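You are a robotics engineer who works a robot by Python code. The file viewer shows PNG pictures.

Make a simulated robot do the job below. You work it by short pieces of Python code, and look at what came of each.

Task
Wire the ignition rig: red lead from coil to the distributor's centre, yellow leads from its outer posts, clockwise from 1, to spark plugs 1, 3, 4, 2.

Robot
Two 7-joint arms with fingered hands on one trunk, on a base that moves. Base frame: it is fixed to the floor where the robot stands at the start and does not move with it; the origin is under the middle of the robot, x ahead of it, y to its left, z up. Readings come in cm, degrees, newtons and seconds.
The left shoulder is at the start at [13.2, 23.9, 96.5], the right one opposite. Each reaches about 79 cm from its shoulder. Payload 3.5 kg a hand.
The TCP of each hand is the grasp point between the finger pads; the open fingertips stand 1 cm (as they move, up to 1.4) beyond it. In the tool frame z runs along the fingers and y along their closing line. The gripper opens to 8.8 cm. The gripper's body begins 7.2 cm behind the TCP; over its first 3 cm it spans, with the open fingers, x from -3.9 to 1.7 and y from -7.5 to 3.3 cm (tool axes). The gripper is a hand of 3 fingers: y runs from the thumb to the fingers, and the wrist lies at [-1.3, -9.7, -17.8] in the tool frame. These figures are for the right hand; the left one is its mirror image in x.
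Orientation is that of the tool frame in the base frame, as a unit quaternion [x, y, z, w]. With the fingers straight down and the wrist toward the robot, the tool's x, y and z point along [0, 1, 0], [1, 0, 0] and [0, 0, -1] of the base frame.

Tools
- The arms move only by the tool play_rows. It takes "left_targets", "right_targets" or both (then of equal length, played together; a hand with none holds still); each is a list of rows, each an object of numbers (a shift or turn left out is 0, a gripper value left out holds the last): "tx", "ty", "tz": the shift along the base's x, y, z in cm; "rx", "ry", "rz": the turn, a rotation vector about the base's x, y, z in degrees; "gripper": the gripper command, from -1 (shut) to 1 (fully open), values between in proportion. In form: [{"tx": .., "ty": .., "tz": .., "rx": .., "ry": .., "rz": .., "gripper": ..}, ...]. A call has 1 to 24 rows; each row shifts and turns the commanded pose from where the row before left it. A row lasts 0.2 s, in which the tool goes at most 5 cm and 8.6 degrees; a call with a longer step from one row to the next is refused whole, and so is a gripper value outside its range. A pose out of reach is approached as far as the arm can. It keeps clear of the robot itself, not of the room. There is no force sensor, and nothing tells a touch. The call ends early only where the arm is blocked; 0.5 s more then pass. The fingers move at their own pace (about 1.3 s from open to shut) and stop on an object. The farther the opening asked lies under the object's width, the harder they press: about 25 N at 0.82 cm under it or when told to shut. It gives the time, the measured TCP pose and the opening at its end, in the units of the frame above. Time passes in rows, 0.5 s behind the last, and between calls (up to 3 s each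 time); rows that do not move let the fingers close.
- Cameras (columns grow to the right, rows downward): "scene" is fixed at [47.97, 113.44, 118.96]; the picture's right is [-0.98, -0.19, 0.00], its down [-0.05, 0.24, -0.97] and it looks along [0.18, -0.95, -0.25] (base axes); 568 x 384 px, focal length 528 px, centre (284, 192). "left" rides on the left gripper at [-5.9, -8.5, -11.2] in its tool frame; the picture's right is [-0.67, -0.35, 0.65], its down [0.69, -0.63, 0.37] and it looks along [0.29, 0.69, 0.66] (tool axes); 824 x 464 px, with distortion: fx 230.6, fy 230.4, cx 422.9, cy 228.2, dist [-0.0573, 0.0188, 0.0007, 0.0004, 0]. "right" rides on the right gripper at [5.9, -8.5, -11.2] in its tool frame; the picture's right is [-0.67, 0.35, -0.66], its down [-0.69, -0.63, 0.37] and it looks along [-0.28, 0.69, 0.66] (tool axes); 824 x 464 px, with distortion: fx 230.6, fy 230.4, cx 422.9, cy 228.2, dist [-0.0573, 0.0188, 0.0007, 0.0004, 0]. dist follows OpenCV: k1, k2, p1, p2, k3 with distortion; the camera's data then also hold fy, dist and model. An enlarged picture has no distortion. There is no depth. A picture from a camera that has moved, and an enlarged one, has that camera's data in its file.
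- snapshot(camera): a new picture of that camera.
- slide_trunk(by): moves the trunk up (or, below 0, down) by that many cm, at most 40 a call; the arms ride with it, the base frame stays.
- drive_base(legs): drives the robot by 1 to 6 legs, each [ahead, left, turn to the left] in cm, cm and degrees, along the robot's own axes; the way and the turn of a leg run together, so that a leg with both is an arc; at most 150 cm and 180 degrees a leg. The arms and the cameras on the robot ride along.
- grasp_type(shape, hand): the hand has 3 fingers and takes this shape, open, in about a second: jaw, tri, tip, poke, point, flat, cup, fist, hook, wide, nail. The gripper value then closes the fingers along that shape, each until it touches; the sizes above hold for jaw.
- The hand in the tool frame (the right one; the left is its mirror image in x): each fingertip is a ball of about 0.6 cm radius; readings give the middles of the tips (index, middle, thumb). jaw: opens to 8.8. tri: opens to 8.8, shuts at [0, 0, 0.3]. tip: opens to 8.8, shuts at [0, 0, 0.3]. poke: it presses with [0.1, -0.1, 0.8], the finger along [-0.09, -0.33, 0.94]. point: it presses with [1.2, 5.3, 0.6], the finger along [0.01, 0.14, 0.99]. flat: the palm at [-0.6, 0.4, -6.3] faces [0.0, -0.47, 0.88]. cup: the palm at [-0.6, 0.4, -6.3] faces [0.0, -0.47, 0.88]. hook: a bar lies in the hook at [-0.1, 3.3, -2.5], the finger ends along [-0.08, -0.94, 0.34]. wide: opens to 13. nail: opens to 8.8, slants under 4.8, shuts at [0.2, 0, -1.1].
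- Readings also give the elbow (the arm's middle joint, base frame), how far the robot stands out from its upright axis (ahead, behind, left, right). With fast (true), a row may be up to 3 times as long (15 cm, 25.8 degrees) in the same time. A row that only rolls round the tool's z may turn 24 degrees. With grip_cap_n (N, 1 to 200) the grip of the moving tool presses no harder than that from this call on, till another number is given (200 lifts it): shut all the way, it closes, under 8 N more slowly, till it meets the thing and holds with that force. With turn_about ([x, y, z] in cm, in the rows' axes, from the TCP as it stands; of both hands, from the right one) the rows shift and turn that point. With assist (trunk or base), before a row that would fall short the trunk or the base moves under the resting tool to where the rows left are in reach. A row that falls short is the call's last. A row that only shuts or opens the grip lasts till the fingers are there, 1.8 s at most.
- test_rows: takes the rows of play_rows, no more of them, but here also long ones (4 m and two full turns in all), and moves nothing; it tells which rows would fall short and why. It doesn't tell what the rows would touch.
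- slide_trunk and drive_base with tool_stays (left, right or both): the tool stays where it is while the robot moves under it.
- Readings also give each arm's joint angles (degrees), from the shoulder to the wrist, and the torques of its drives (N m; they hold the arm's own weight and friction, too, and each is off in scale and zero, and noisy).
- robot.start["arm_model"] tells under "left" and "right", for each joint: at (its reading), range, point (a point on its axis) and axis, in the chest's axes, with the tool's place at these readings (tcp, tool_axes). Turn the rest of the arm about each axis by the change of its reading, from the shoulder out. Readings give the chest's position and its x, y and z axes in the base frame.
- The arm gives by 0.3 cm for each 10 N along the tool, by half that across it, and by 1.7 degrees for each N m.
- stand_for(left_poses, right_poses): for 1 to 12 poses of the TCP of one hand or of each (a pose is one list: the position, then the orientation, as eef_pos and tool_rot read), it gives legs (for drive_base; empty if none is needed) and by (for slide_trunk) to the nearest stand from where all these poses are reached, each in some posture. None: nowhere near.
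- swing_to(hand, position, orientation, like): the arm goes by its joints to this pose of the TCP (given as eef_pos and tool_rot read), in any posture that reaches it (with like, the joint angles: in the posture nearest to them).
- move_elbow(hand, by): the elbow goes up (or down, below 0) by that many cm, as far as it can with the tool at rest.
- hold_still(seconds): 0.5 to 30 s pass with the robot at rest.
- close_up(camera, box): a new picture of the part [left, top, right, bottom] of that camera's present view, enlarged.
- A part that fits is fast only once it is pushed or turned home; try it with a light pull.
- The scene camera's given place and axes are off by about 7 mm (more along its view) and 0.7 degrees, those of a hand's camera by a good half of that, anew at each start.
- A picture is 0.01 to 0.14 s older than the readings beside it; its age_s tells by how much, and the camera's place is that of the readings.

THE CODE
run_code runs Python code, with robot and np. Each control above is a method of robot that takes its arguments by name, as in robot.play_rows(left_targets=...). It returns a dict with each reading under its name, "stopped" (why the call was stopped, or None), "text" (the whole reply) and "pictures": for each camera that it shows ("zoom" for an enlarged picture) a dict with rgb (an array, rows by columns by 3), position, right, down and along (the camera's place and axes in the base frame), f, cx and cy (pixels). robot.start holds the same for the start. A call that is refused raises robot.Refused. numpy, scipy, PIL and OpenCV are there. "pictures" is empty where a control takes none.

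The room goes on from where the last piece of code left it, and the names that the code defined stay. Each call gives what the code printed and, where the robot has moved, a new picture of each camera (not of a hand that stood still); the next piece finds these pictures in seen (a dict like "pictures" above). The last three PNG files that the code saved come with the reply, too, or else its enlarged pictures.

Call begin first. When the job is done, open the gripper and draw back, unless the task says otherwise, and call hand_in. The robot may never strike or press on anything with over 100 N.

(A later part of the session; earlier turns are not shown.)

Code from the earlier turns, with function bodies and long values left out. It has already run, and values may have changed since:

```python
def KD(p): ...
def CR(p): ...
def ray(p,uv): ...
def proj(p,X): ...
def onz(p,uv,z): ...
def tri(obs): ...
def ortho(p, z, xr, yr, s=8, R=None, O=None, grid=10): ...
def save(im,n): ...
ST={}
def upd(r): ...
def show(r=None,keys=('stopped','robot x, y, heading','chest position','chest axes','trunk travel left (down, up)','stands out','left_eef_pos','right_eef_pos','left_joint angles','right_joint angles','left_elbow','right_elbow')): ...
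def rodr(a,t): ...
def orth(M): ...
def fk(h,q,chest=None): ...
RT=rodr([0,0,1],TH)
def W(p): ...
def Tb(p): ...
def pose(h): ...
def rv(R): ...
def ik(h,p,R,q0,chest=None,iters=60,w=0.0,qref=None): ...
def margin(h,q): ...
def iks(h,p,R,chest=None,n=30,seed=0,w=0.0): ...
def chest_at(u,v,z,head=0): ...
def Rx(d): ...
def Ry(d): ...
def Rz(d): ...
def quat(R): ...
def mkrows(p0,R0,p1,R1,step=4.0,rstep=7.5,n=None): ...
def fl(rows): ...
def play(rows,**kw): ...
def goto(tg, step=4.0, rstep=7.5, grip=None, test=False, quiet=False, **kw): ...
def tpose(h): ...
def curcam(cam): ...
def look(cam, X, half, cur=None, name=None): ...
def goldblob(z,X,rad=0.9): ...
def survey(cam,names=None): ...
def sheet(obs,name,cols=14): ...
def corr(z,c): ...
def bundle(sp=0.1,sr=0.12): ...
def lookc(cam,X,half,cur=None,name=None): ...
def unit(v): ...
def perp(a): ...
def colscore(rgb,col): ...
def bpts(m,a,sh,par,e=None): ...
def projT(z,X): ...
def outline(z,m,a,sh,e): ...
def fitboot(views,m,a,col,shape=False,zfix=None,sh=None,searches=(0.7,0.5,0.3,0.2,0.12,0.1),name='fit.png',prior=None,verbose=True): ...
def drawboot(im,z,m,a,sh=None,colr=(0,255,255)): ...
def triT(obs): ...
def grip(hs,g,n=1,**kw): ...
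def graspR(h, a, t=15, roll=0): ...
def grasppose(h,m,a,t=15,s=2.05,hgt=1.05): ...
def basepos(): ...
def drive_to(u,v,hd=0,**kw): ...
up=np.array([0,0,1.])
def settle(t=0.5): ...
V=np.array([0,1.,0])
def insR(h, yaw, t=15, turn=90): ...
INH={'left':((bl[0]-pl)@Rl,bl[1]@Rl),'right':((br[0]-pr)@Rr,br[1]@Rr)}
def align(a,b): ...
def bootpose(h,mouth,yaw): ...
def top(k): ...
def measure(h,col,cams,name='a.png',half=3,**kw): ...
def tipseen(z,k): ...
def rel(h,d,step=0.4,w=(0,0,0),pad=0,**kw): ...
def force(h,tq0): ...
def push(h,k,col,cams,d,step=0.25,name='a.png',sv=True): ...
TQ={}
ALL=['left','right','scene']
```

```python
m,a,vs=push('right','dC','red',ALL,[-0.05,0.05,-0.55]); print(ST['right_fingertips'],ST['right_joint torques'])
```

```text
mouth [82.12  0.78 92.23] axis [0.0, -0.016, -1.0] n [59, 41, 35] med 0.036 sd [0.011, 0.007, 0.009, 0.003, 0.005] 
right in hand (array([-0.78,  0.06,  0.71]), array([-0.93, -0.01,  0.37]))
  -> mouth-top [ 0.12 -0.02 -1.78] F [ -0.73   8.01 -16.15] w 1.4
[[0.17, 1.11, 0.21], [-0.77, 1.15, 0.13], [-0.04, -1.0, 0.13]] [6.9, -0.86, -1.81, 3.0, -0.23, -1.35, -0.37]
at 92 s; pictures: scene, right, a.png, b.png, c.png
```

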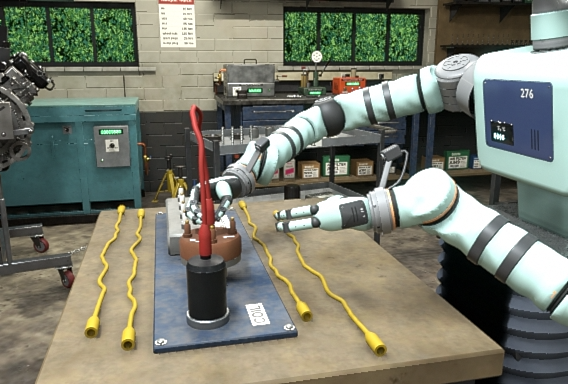

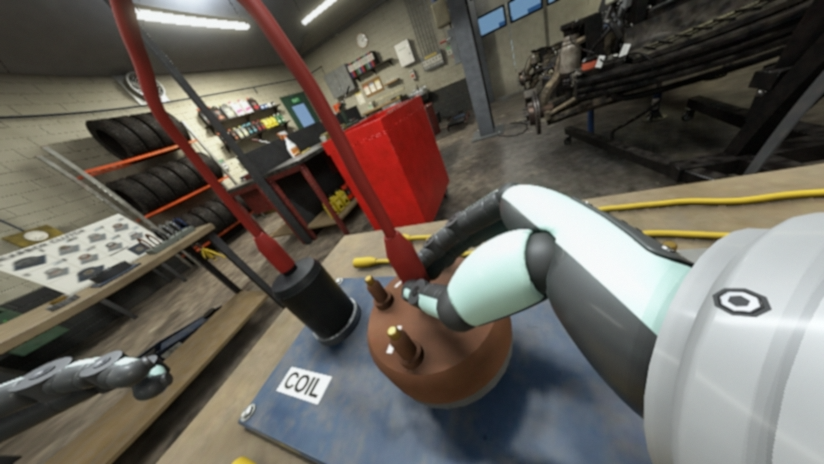

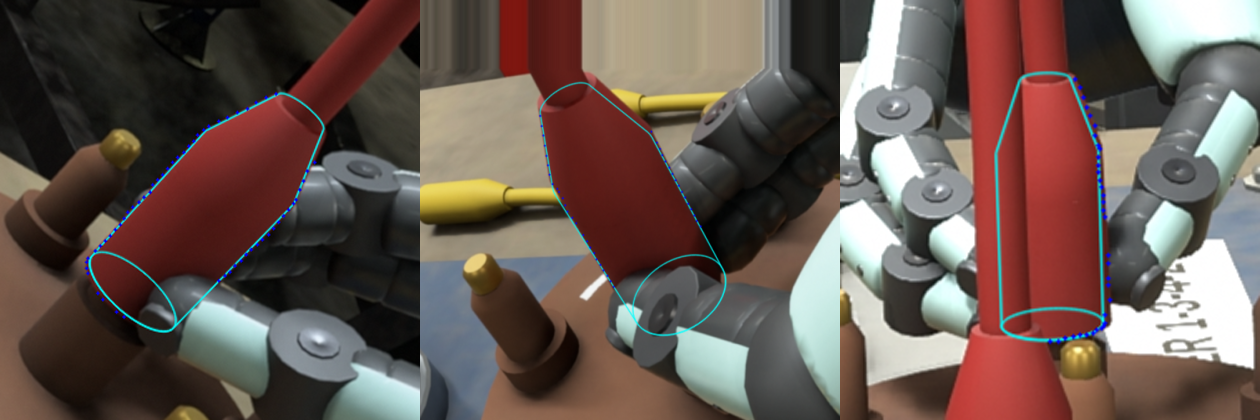

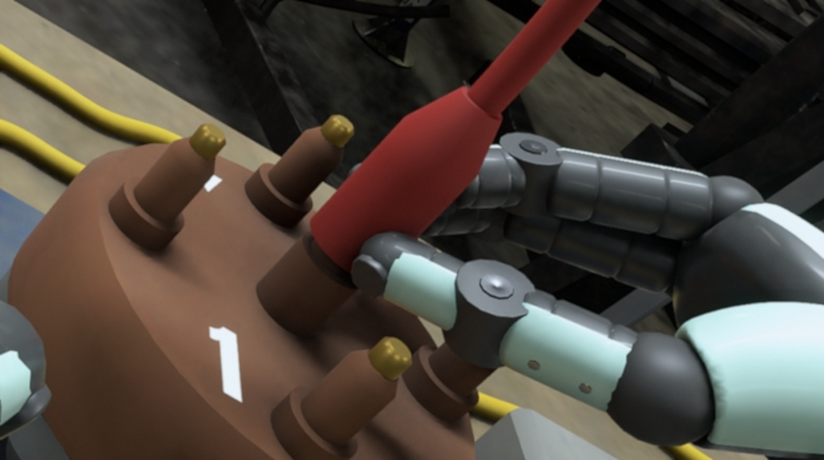

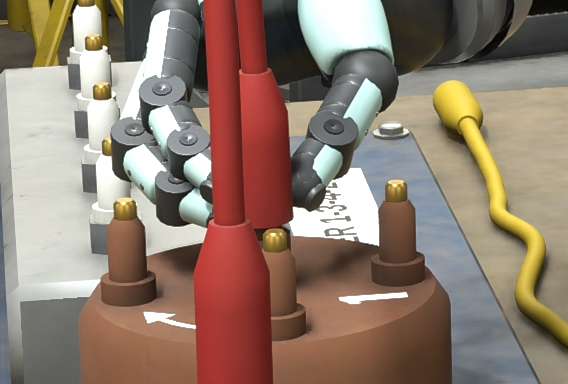

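```python
rel('right',[0,0,0.9],step=0.3); grip('right',-0.35,n=2)
def regrip_pose(h,k,depth,yaw,s=3.6,zt=0.15,t=15):
    R=insR(h,yaw,t); return top(k)+(s-depth)*up-zt*R[:,2],R
tr=regrip_pose('right','dC',1.75,5); goto({'right':tr},step=0.6); settle()
print(tpose('right')[0]-tr[0]); 
p,R=tpose('right'); INH['right']=((top('dC')-1.75*up-p)@R,-up@R)
m,a,vs=measure('right','red',ALL); print(m-top('dC')); save(vs[0]['rgb'],'b.png'); save(vs[2]['rgb'],'c.png')
```

```text
right at [82.04  0.65 95.9 ] err [ 0.06 -0.    0.01] rot err 0.40 q [ 70.  46. -66.  81.  46.  -4. 111.] elb [ 50. -35. 105.] w 2.83
[ 0.06  0.01 -0.  ]
mouth [82.07  0.85 92.25] axis [0.017, -0.014, -1.0] n [42, 27, 39] med 0.020 sd [0.009, 0.011, 0.008, 0.004, 0.004] 
right in hand (array([-3.47, -0.01,  1.13]), array([-0.97,  0.01,  0.25]))
[ 0.08  0.05 -1.76]
at 96 s; pictures: scene, right, a.png, b.png, c.png
```

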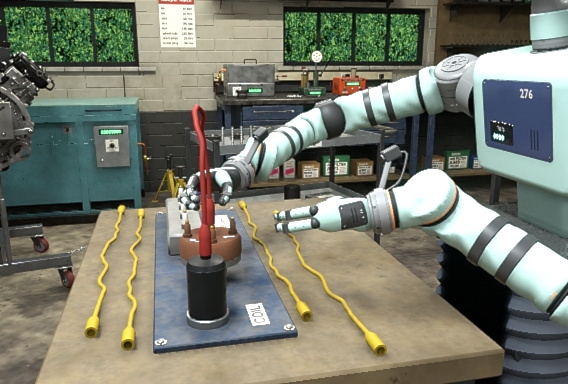

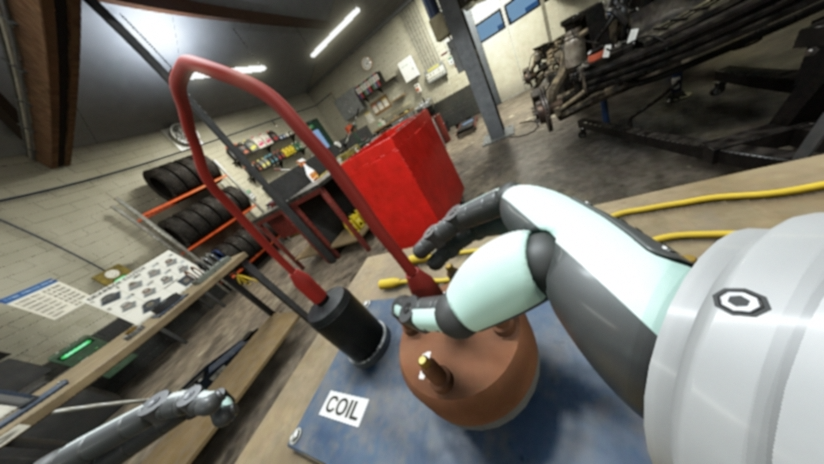

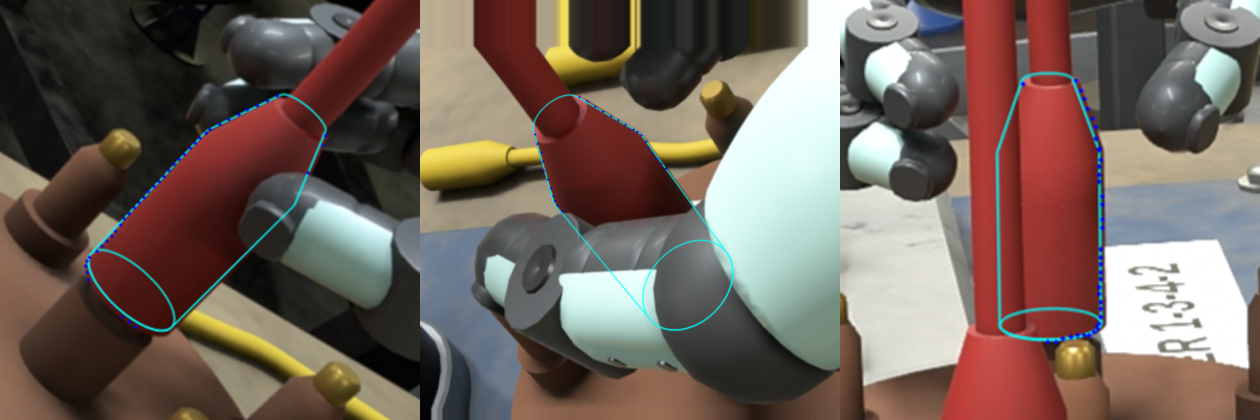

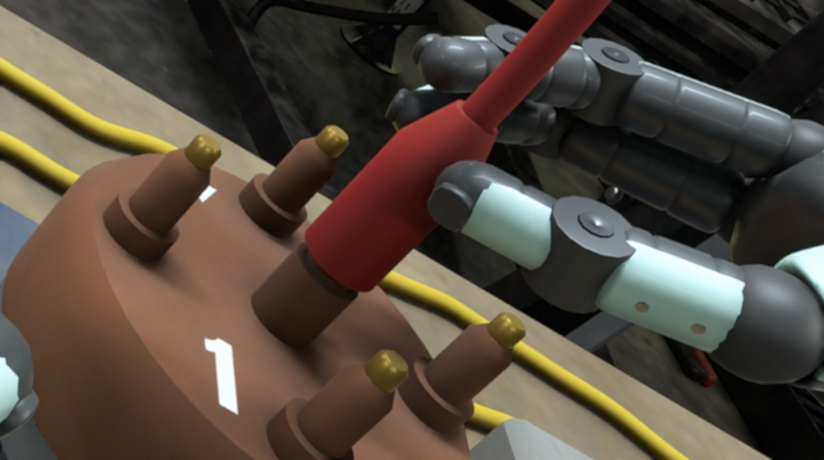

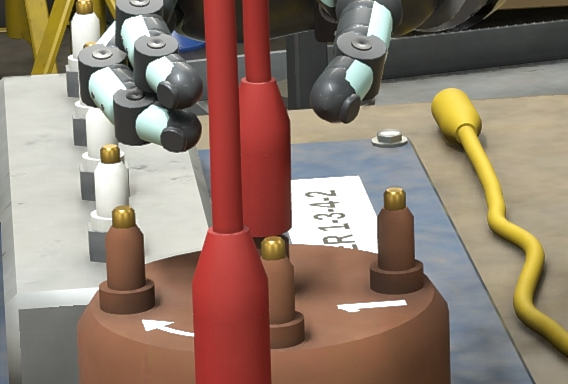

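```python
TQ['right']=np.array(ST['right_joint torques'])
grip('right',-1,n=3); print(ST['right_fingertips'],force('right',TQ['right']))
m,a,vs=push('right','dC','red',ALL,[0,0,-1.1]); print(ST['right_fingertips'],ST['right_joint torques'])
```

```text
[[0.56, 0.65, 0.34], [-0.92, 1.17, 0.32], [0.08, -0.94, 0.21]] [ 0.11 -1.15 -0.35]
mouth [82.07  0.73 91.7 ] axis [0.032, -0.014, -0.999] n [47, 7, 28] med 0.019 sd [0.007, 0.01, 0.008, 0.005, 0.003] 
right in hand (array([-3.66,  0.14,  1.11]), array([-0.97,  0.03,  0.24]))
  -> mouth-top [ 0.08 -0.07 -2.31] F [ -2.48   0.45 -14.  ] w 0.57
[[0.66, 0.7, 0.39], [-0.92, 1.17, 0.32], [0.19, -0.98, 0.18]] [6.14, 3.23, -1.54, 1.29, -0.41, -1.77, -0.38]
at 99 s; pictures: scene, right, a.png, b.png, c.png
```

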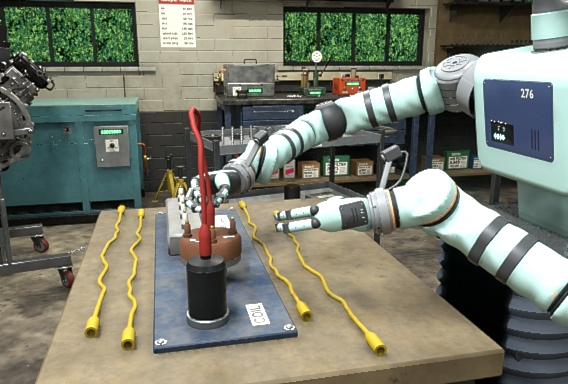

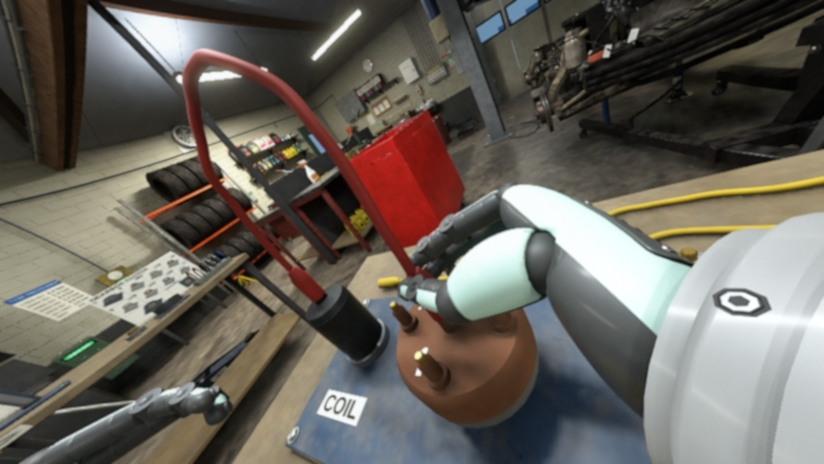

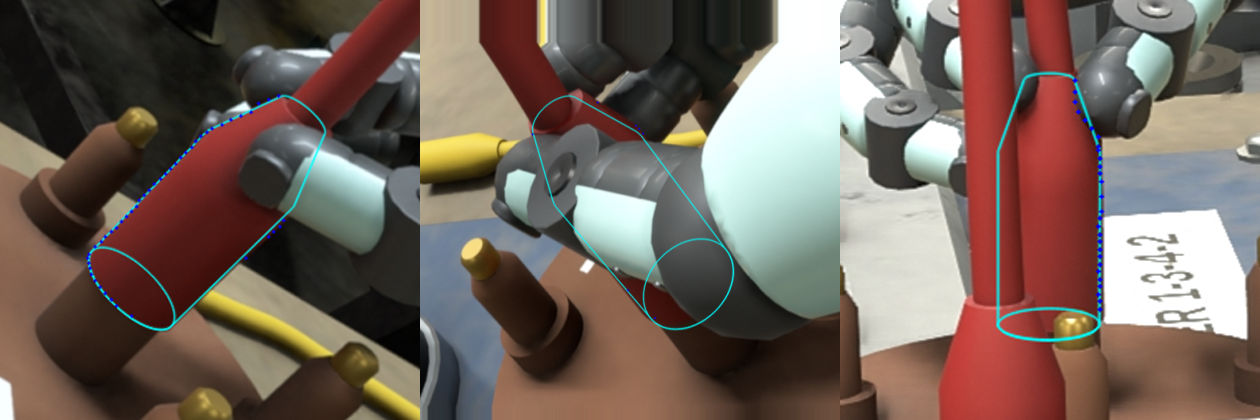

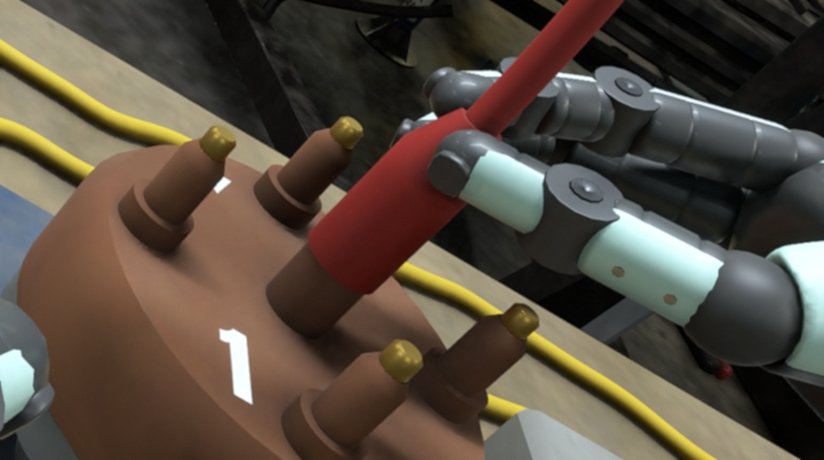

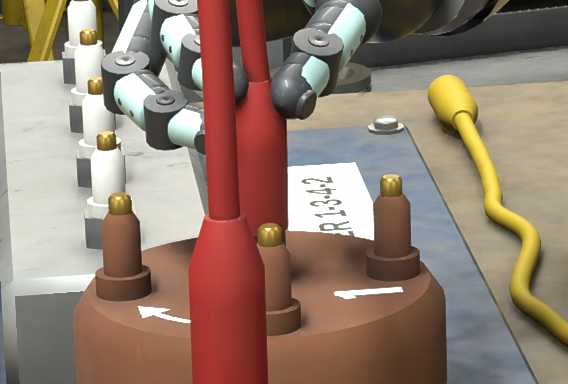

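```python
rel('right',[0,0,0.5],step=0.3); grip('right',-0.25,n=2)
p,R=tpose('right'); back=-unit([R[0,2],R[1,2],0])
goto({'right':(p+6*back+1.5*up,R)},step=1.5)
goto({'right':([72,-10,99],insR('right',30))},step=3); settle()
def seatcheck(k,col,cams=('left','right','scene'),name='a.png',d0=2.2):
    m=top(k)-d0*up; vs=[lookc(c,m+1.5*up,3) for c in cams]
    m,a=fitboot(vs,m,-up,col,name=name,searches=(0.4,0.3,0.2,0.12,0.1)); print(k,'seat',m-top(k)); return vs
v=seatcheck('dC','red'); v=seatcheck('coil','red',name='b.png')
```

```text
right at [81.5  -5.43 96.82] err [-0.05  0.04 -0.03] rot err 0.00 q [ 73.  57. -75.  85.  48.   6. 112.] elb [ 49. -39. 108.] w 3.3
right at [71.73 -9.96 99.01] err [-0.27  0.04  0.01] rot err 0.47 q [ 30.  46. -25. 125.  24. -54. 138.] elb [ 37. -41.  93.] w 3.29
mouth [81.94  0.82 91.81] axis [-0.022, 0.016, -1.0] n [69, 29, 22] med 0.020 sd [0.009, 0.006, 0.007, 0.003, 0.004] 
dC seat [-0.05  0.02 -2.19]
mouth [84.02 16.33 92.85] axis [-0.005, 0.013, -1.0] n [81, 53, 72] med 0.020 sd [0.005, 0.004, 0.006, 0.002, 0.002] 
coil seat [-0.    0.05 -2.12]
at 105 s; pictures: scene, right, a.png, b.png
```

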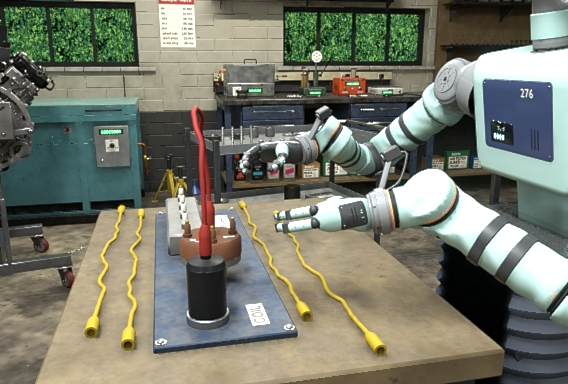

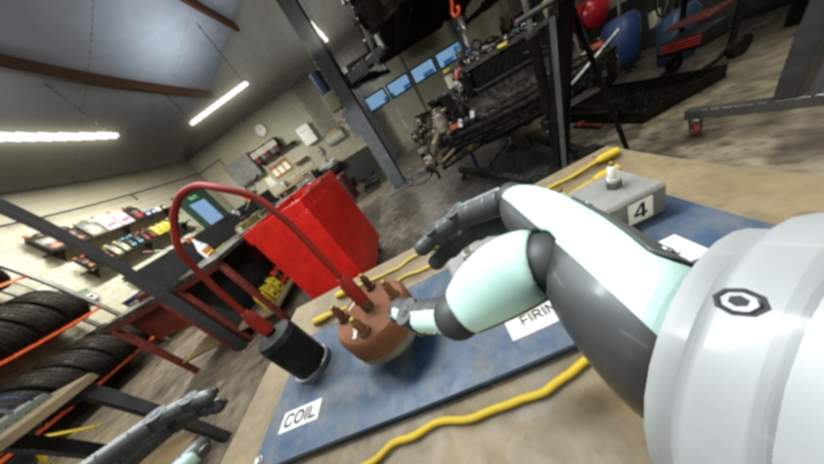

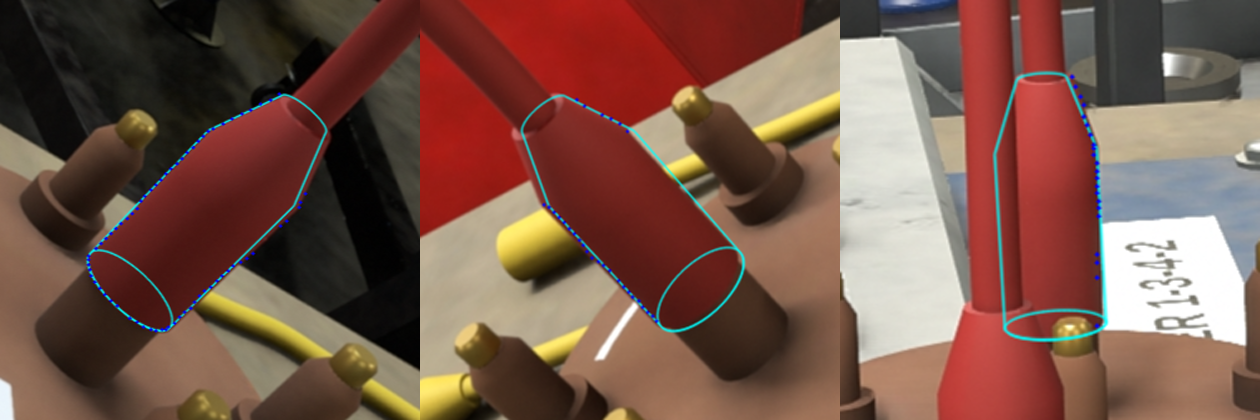

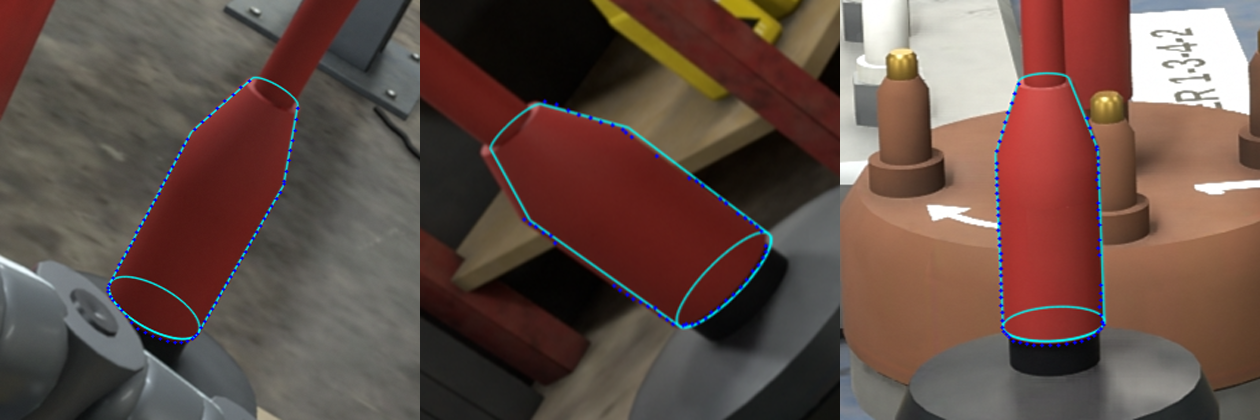

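```python
goto({'left':([70,20,101],insR('left',15,turn=70)),'right':([70,-16,101],insR('right',15,turn=70))},step=3)
drive_to(9,-2)
gl=grasppose('left',[63.58,29.15,83],[0.0,1,0],s=2.3); gr=grasppose('right',[63.6,-33.5,83],[0,-1,0],s=2.3)
grip(['left','right'],-0.1)
goto({'left':([63,25,96],gl[1]),'right':([63,-30,96],gr[1])})
goto({'left':(gl[0]+4*up,gl[1]),'right':(gr[0]+4*up,gr[1])}); settle()
def findboot(h,m,a,col='yellow',name='a.png',zc=82.83):
    z=lookc(h,np.array(m)-2*unit(a),3.5); m=np.array([m[0],m[1],zc])
    return fitboot([z],m,a,col,zfix=zc,name=name,searches=(1.2,1.0,0.7,0.5,0.3,0.2,0.12,0.1))
bl=findboot('left',[63.58,29.15,83],[0,1,0]); br=findboot('right',[63.6,-33.5,83],[0,-1,0],name='b.png')
```

```text
left at [ 70.03  20.08 101.07] err [0.03 0.08 0.07] rot err 0.54 q [ 44.  76. -34. 124.  62. -44. 114.] elb [ 37.  53. 108.] w 3.46
right at [ 70.23 -16.   101.01] err [ 0.23 -0.    0.01] rot err 0.30 q [ 44.  79. -34. 122.  64. -41. 112.] elb [ 36. -48. 109.] w 3.29
base [ 8.8 -2.2  0.2] None
left at [62.96 24.99 96.  ] err [-0.04 -0.01  0.  ] rot err 0.30 q [  74.   72.  -59.  115.   82. -100.   88.] elb [ 36.  45. 113.] w 3.82
right at [ 62.84 -30.13  95.99] err [-0.16 -0.13 -0.01] rot err 0.16 q [ 73.  74. -58. 116.  82. -98.  86.] elb [ 35. -49. 113.] w 3.84
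left at [63.48 26.84 87.04] err [-0.1  -0.01 -0.01] rot err 0.30 q [ 63.  69. -62. 111.  65. -88.  84.] elb [ 35.  45. 109.] w 3.82
right at [ 63.69 -31.04  86.89] err [ 0.09  0.16 -0.16] rot err 0.31 q [ 63.  69. -61. 110.  66. -88.  84.] elb [ 35. -49. 109.] w 3.84
mouth [63.39 29.08 83.11] axis [0.003, 1.0, -0.001] n [80] med 0.008 sd [0.021, 0.026, 0.028, 0.005, 0.006] 
mouth [ 63.29 -33.02  83.14] axis [0.006, -1.0, -0.006] n [82] med 0.007 sd [0.015, 0.02, 0.023, 0.004, 0.006]
at 113 s; pictures: scene, right, left, a.png, b.png
```

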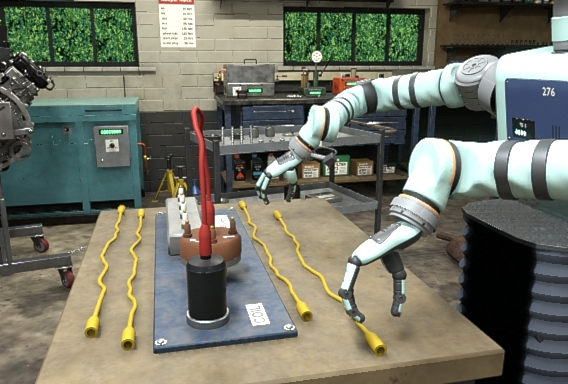

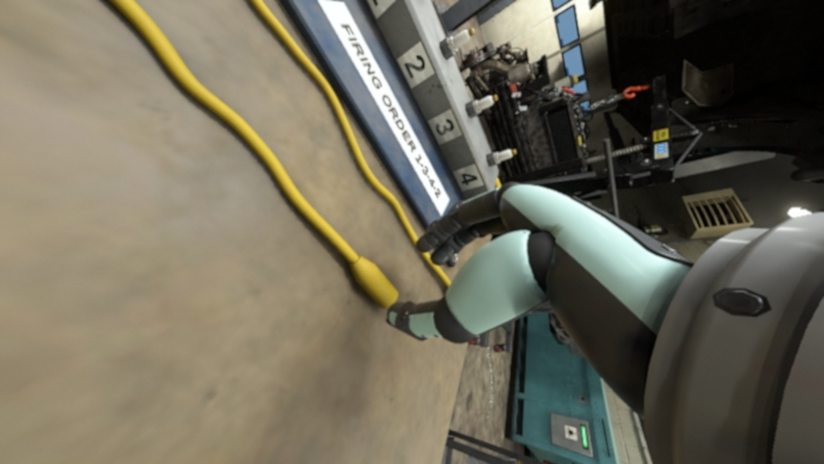

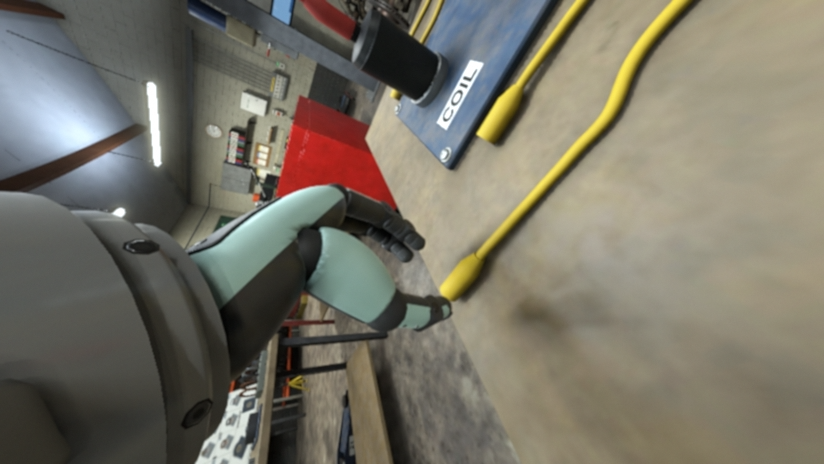

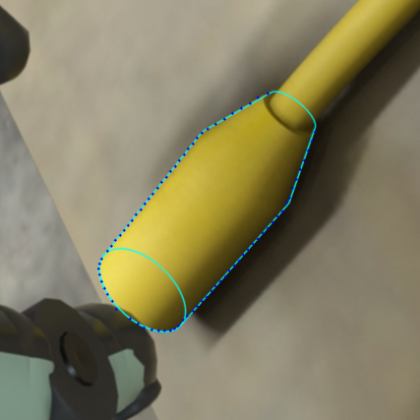

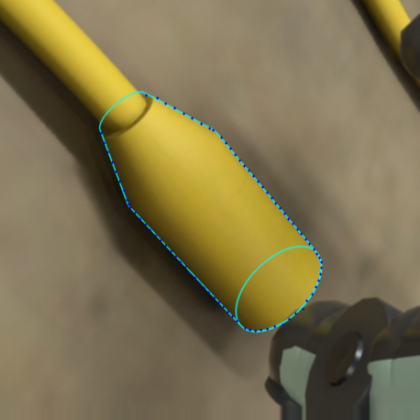

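```python
SH=dict(r0=0.85,L1=3.0,r1=0.42,L2=4.23)
def findboot(h,m,a,col='yellow',name='a.png',zc=82.87):
    z=lookc(h,np.array(m)-2*unit(a),3.5); m=np.array([m[0],m[1],zc])
    m,a=fitboot([z],m,a,col,name=name,zfix=zc,searches=(1.2,1.0,0.7,0.5,0.3,0.2,0.12,0.1))
    c=Tb(z['position']); m=c+(m-c)*(zc-c[2])/(m[2]-c[2]); print('  on table',m); return m,a
def pick(B,s=2.3,hgt=0.97,t=15,g0=None):
    G={h:grasppose(h,b[0],b[1],t=t,s=s,hgt=hgt) for h,b in B.items()}
    goto({h:(g[0]+1.8*up,g[1]) for h,g in G.items()},step=1.5,quiet=True); settle()
    goto(G,step=0.6); settle()
    grip(list(B),-0.5); grip(list(B),-1,n=4)
    for h in B: print(h,tpose(h)[0]-G[h][0],ST[h+'_gripper_width'],ST[h+'_fingertips'])
    for h,b in B.items():
        p,R=tpose(h); INH[h]=((b[0]-p)@R,b[1]@R)
    return G
bl=findboot('left',*bl,name=None); br=findboot('right',*br,name=None)
G=pick({'left':bl,'right':br})
m,a,vs=measure('left','yellow',['left','scene'],name='a.png'); m,a,vs=measure('right','yellow',['right'],name='b.png')
```

```text
mouth [63.54 29.27 82.89] axis [0.001, 1.0, 0.001] n [80] med 0.008 sd [0.012, 0.016, 0.015, 0.005, 0.006] 
  on table [63.55 29.29 82.87]
mouth [ 63.41 -33.19  82.94] axis [0.005, -1.0, -0.003] n [82] med 0.010 sd [0.018, 0.024, 0.028, 0.005, 0.006] 
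  on table [ 63.46 -33.24  82.87]
left at [63.64 26.97 83.19] err [ 0.1  -0.02  0.22] rot err 0.25 q [ 60.  66. -63. 108.  60. -85.  84.] elb [ 35.  45. 106.] w 3.81
right at [ 63.49 -30.98  83.24] err [ 0.05 -0.03  0.27] rot err 0.70 q [ 59.  66. -62. 108.  58. -84.  84.] elb [ 35. -49. 107.] w 3.83
left [0.07 0.13 0.27] 1.1 [[-0.55, 1.09, 0.32], [0.94, 1.18, 0.3], [0.05, -1.17, 0.08]]
right [-0.04  0.07  0.13] 0.99 [[0.27, 1.14, 0.26], [-1.02, 1.07, 0.3], [0.01, -1.15, 0.16]]
mouth [63.19 29.55 82.95] axis [-0.09, 0.996, -0.014] n [24, 65] med 0.014 sd [0.014, 0.018, 0.015, 0.007, 0.005] 
left in hand (array([ 2.27, -0.42,  0.92]), array([ 0.96, -0.09,  0.27]))
mouth [ 62.98 -33.13  83.1 ] axis [-0.186, -0.976, 0.116] n [33] med 0.008 sd [0.228, 0.063, 0.22, 0.087, 0.084] 
right in hand (array([-2.17, -0.45,  0.58]), array([-0.97, -0.19,  0.14]))
at 120 s; pictures: scene, right, left, a.png, b.png
```

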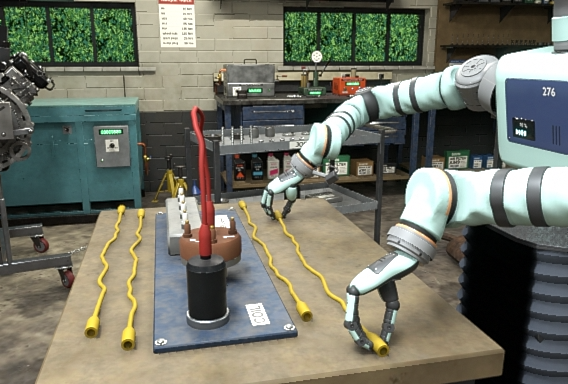

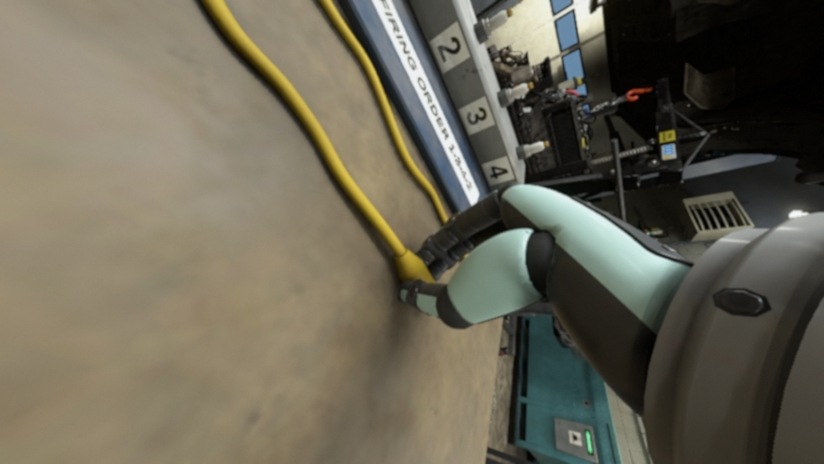

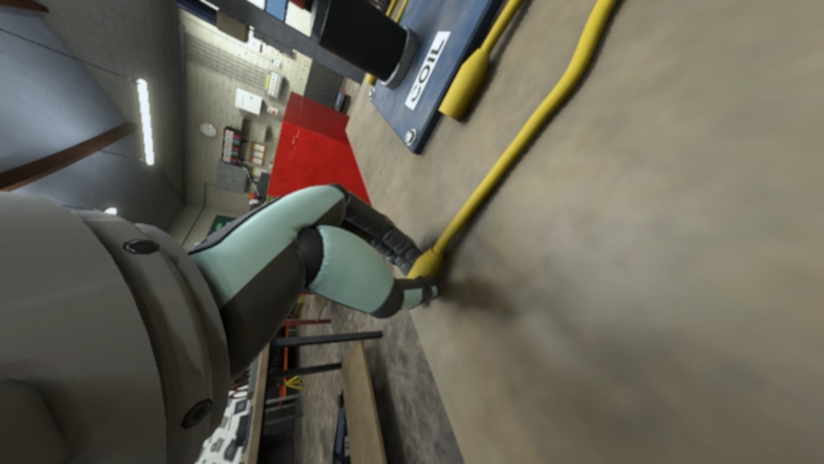

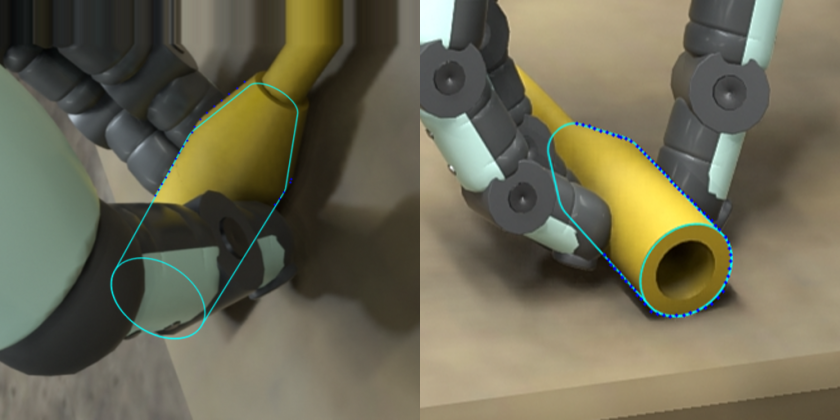

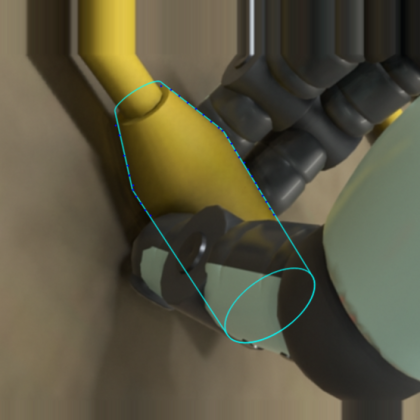

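```python
pl,Rl=tpose('left'); pr,Rr=tpose('right')
goto({'left':(pl+4*up-0.7*V,Rl),'right':(pr+4*up+0.7*V,Rr)},step=1)
goto({'left':([62,21,96],insR('left',0,turn=45)),'right':([62,-25,96],insR('right',0,turn=45))},step=2,rstep=5)
goto({'left':([63,11,101],insR('left',15)),'right':([63,-15,101],insR('right',15))},step=2,rstep=5); settle()
INH['left']=(np.array([2.2,-0.2,0.85]),unit([0.96,-0.05,0.27])); INH['right']=(np.array([-2.2,-0.2,0.85]),unit([-0.96,-0.05,0.27]))
m,a,vs=measure('left','yellow',['left','right'],name='a.png'); m,a,vs=measure('right','yellow',ALL,name='b.png')
print(ST['left_fingertips'],ST['right_fingertips'])
```

```text
left at [63.55 26.36 87.08] err [-0.06 -0.05 -0.16] rot err 0.14 q [ 64.  68. -62. 111.  66. -90.  85.] elb [ 36.  45. 109.] w 1.0
right at [ 63.44 -30.34  87.19] err [ 0.03 -0.17  0.09] rot err 0.19 q [ 64.  69. -62. 112.  65. -89.  85.] elb [ 36. -49. 109.] w 1.03
left at [62.01 20.96 95.92] err [ 0.01 -0.04 -0.08] rot err 0.31 q [ 54.  81. -45. 114.  88. -50.  74.] elb [ 29.  49. 112.] w 1.05
right at [ 61.95 -24.77  95.94] err [-0.05  0.23 -0.06] rot err 0.23 q [ 55.  81. -46. 114.  89. -50.  73.] elb [ 30. -53. 112.] w 1.04
left at [ 62.92  10.95 101.09] err [-0.08 -0.05  0.09] rot err 0.23 q [ 34.  57. -24. 120.  49. -34. 114.] elb [29. 45. 98.] w 1.1
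right at [ 63.06 -15.12 100.9 ] err [ 0.06 -0.12 -0.1 ] rot err 0.23 q [ 33.  57. -24. 120.  48. -35. 115.] elb [ 29. -49.  98.] w 1.02
mouth [63.04 10.45 98.84] axis [0.02, -0.062, -0.998] n [34, 71] med 0.010 sd [0.006, 0.014, 0.005, 0.005, 0.003] 
left in hand (array([ 2.01, -0.03,  1.08]), array([0.95, 0.  , 0.32]))
mouth [ 63.02 -14.65  98.76] axis [0.032, 0.039, -0.999] n [72, 37, 76] med 0.022 sd [0.004, 0.013, 0.004, 0.005, 0.002] 
right in hand (array([-1.97, -0.17,  0.97]), array([-0.95,  0.02,  0.3 ]))
[[-0.5, 1.15, 0.27], [0.91, 1.19, 0.3], [0.07, -1.18, 0.13]] [[0.64, 1.03, 0.31], [-1.05, 1.06, 0.37], [0.0, -1.28, 0.13]]
at 127 s; pictures: scene, right, left, a.png, b.png
```

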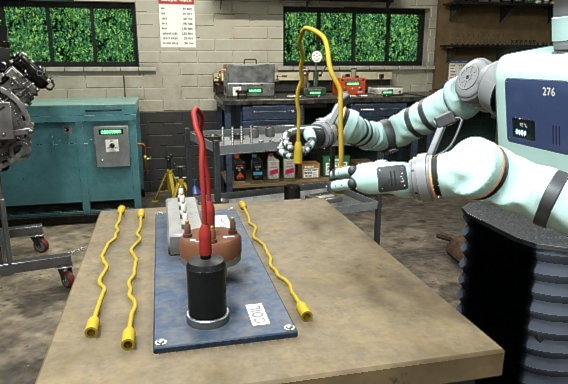

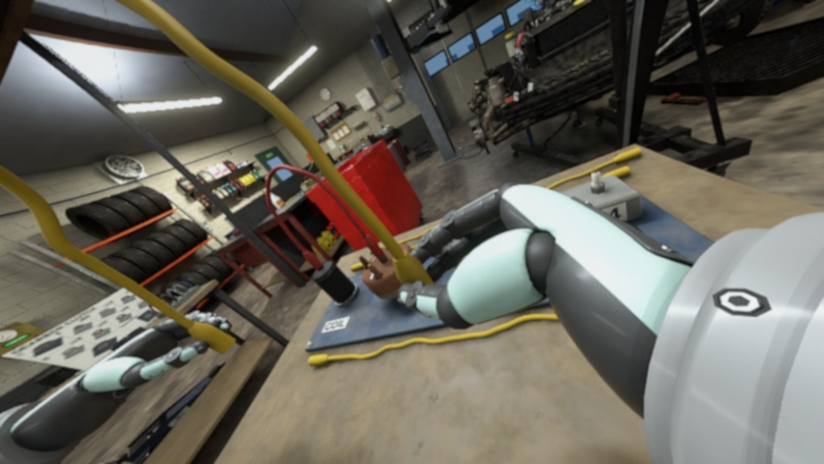

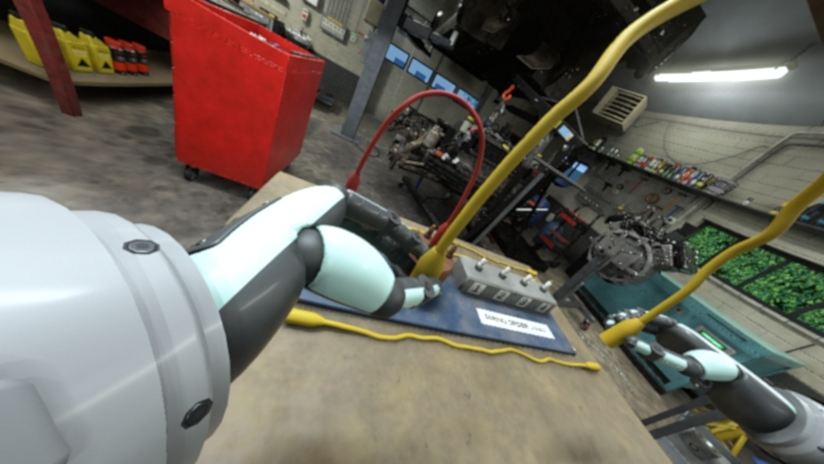

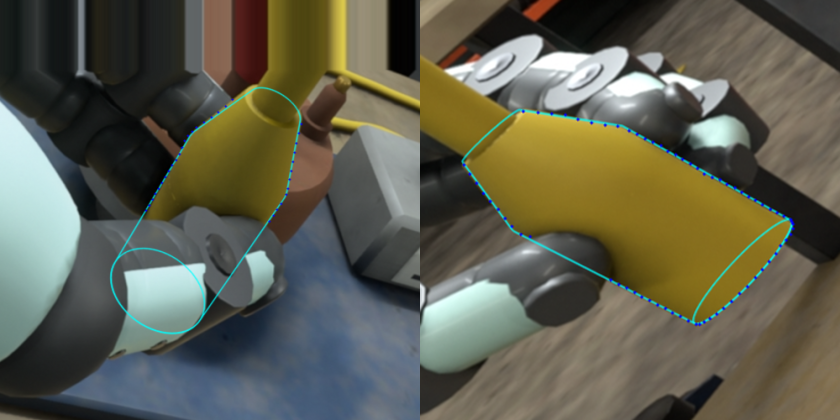

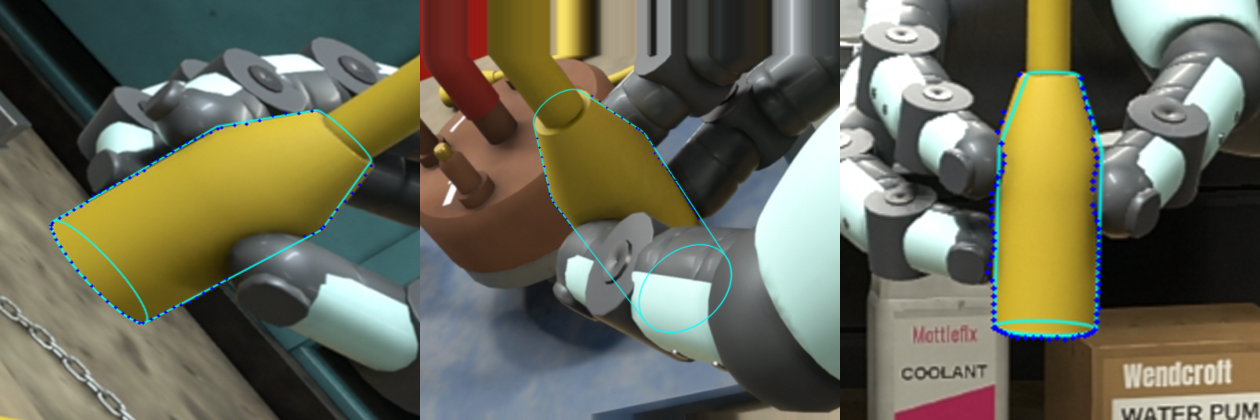

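```python
drive_to(17,-5)
for h in('left','right'):
    r=upd(robot.move_elbow(hand=h,by=3)); print(r['stopped'],Tb(ST[h+'_elbow']),ST[h+'_joint angles'])
tl=bootpose('left',top('d1')+3*up,40)
goto({'left':tl,'right':([77,-19,98],insR('right',10))},test=True)
q,e,pts=ik('left',W(tl[0]-5*up),RT@tl[1],ST['left_joint angles']); print(q.round(),e,Tb(pts[3]))
```

```text
base [16.9 -4.8 -0.3] None
None [ 37.88  43.34 100.61] [36.5, 61.9, -29.7, 120.1, 42.8, -30.7, 122.3]
None [ 37.25 -53.12 100.4 ] [36.3, 61.8, -30.1, 120.2, 41.1, -30.7, 123.6]
every row is in reach
left fingertips at the last pose, as now bent (base frame): [[72.2, 33.1, 98.7], [71.8, 33.3, 97.4], [70.9, 31.1, 98.3]]
right fingertips at the last pose, as now bent (base frame): [[79.3, 14.1, 98.4], [79.2, 13.6, 97.0], [77.0, 13.3, 98.0]]
[ 36.  23. -30. 106.   6. -62. 139.] 1.577715747319587e-06 [40.26 27.2  88.56]
at 130 s; pictures: scene, right, left
```

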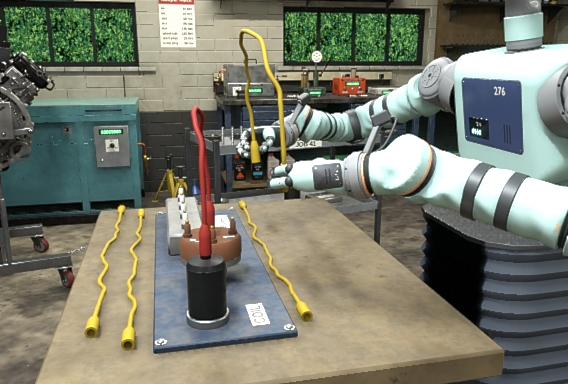

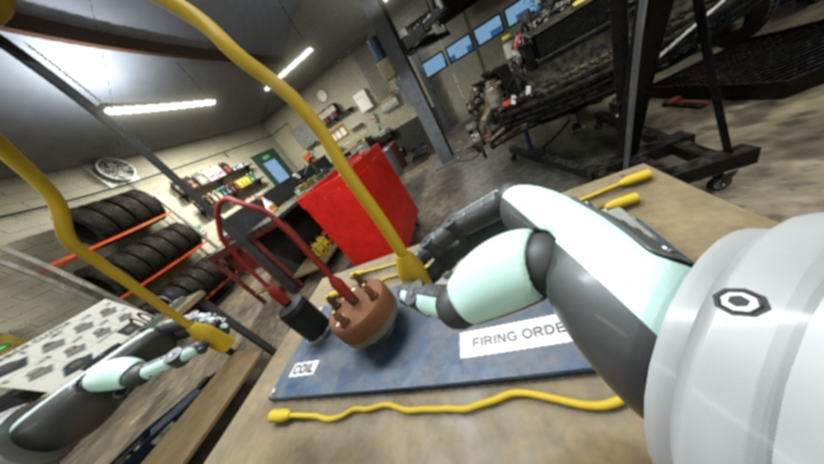

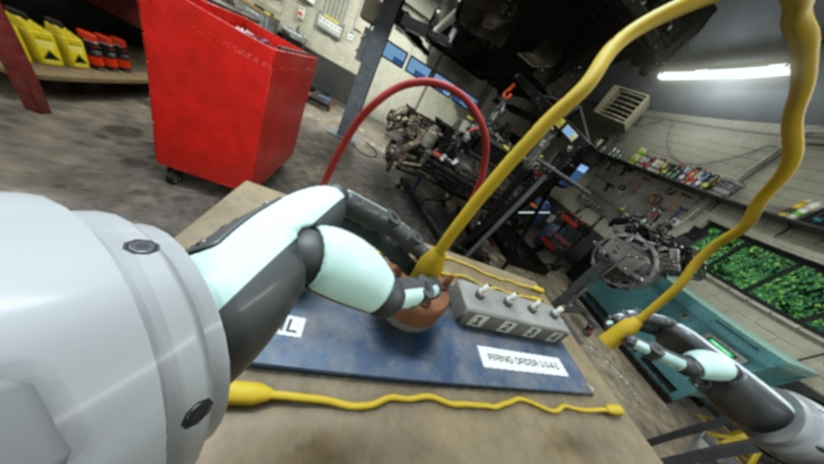

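```python
goto({'left':tl,'right':([77,-19,98],insR('right',10))},step=2,rstep=5)
def elbow_to(h,z):
    d=z-ST[h+'_elbow'][2]
    if abs(d)>1:
        r=upd(robot.move_elbow(hand=h,by=float(d))); print('elbow',r['stopped'],Tb(ST[h+'_elbow']),ST[h+'_joint angles'])
elbow_to('left',98); settle()
def hover(h,k,col,cams,yaw,hz=0.8):
    m,a,vs=measure(h,col,cams,name=None); print('mouth-top',m-top(k))
    goto({h:bootpose(h,top(k)+hz*up,yaw)},step=0.8); settle()
    m,a,vs=measure(h,col,cams); print('mouth-top',m-top(k),[(z['cam'],tipseen(z,k)) for z in vs])
    for z,n in zip([z for z in vs if z['cam']!=h],('b.png','c.png')): save(z['rgb'],n)
    return m,a,vs
m,a,vs=hover('left','d1','yellow',ALL,40)
```

```text
left at [78.08  1.18 98.23] err [-0.    0.07 -0.04] rot err 0.33 q [ 42.  27. -31. 111.  15. -72. 143.] elb [43. 29. 91.] w 0.96
right at [ 76.94 -19.19  97.98] err [-0.06 -0.19 -0.02] rot err 0.44 q [ 54.  66. -53. 101.  53.  -6. 107.] elb [ 42. -52. 106.] w 1.03
elbow None [46.57 33.54 98.28] [54.6, 42.1, -48.8, 111.3, 17.4, -73.4, 166.3]
mouth [79.2   0.21 96.32] axis [0.373, -0.206, -0.905] n [27, 70] med 0.018 sd [0.01, 0.026, 0.007, 0.011, 0.004] 
left in hand (array([1.33, 0.23, 1.97]), array([0.73, 0.16, 0.67]))
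mouth-top [ 0.91 -0.6   3.31]
left at [77.92  1.17 96.22] err [-0.1  -0.13  0.09] rot err 0.25 q [  59.   34.  -38.  105.   52. -100.  151.] elb [49. 29. 98.] w 0.0
mouth [78.34  0.8  94.28] axis [0.248, -0.946, -0.21] n [8] med 0.007 sd [0.401, 0.09, 0.914, 0.09, 0.054] 
left in hand (array([1.05, 0.37, 1.7 ]), array([-0.38, -0.41,  0.83]))
mouth-top [ 0.05 -0.    1.26] [('left', array([0.06, 0.09, 0.03])), ('right', array([-0.07,  0.06,  0.07])), ('scene', array([-0.01,  0.01, -0.02]))]
at 138 s; pictures: scene, right, left, a.png, b.png, c.png
```

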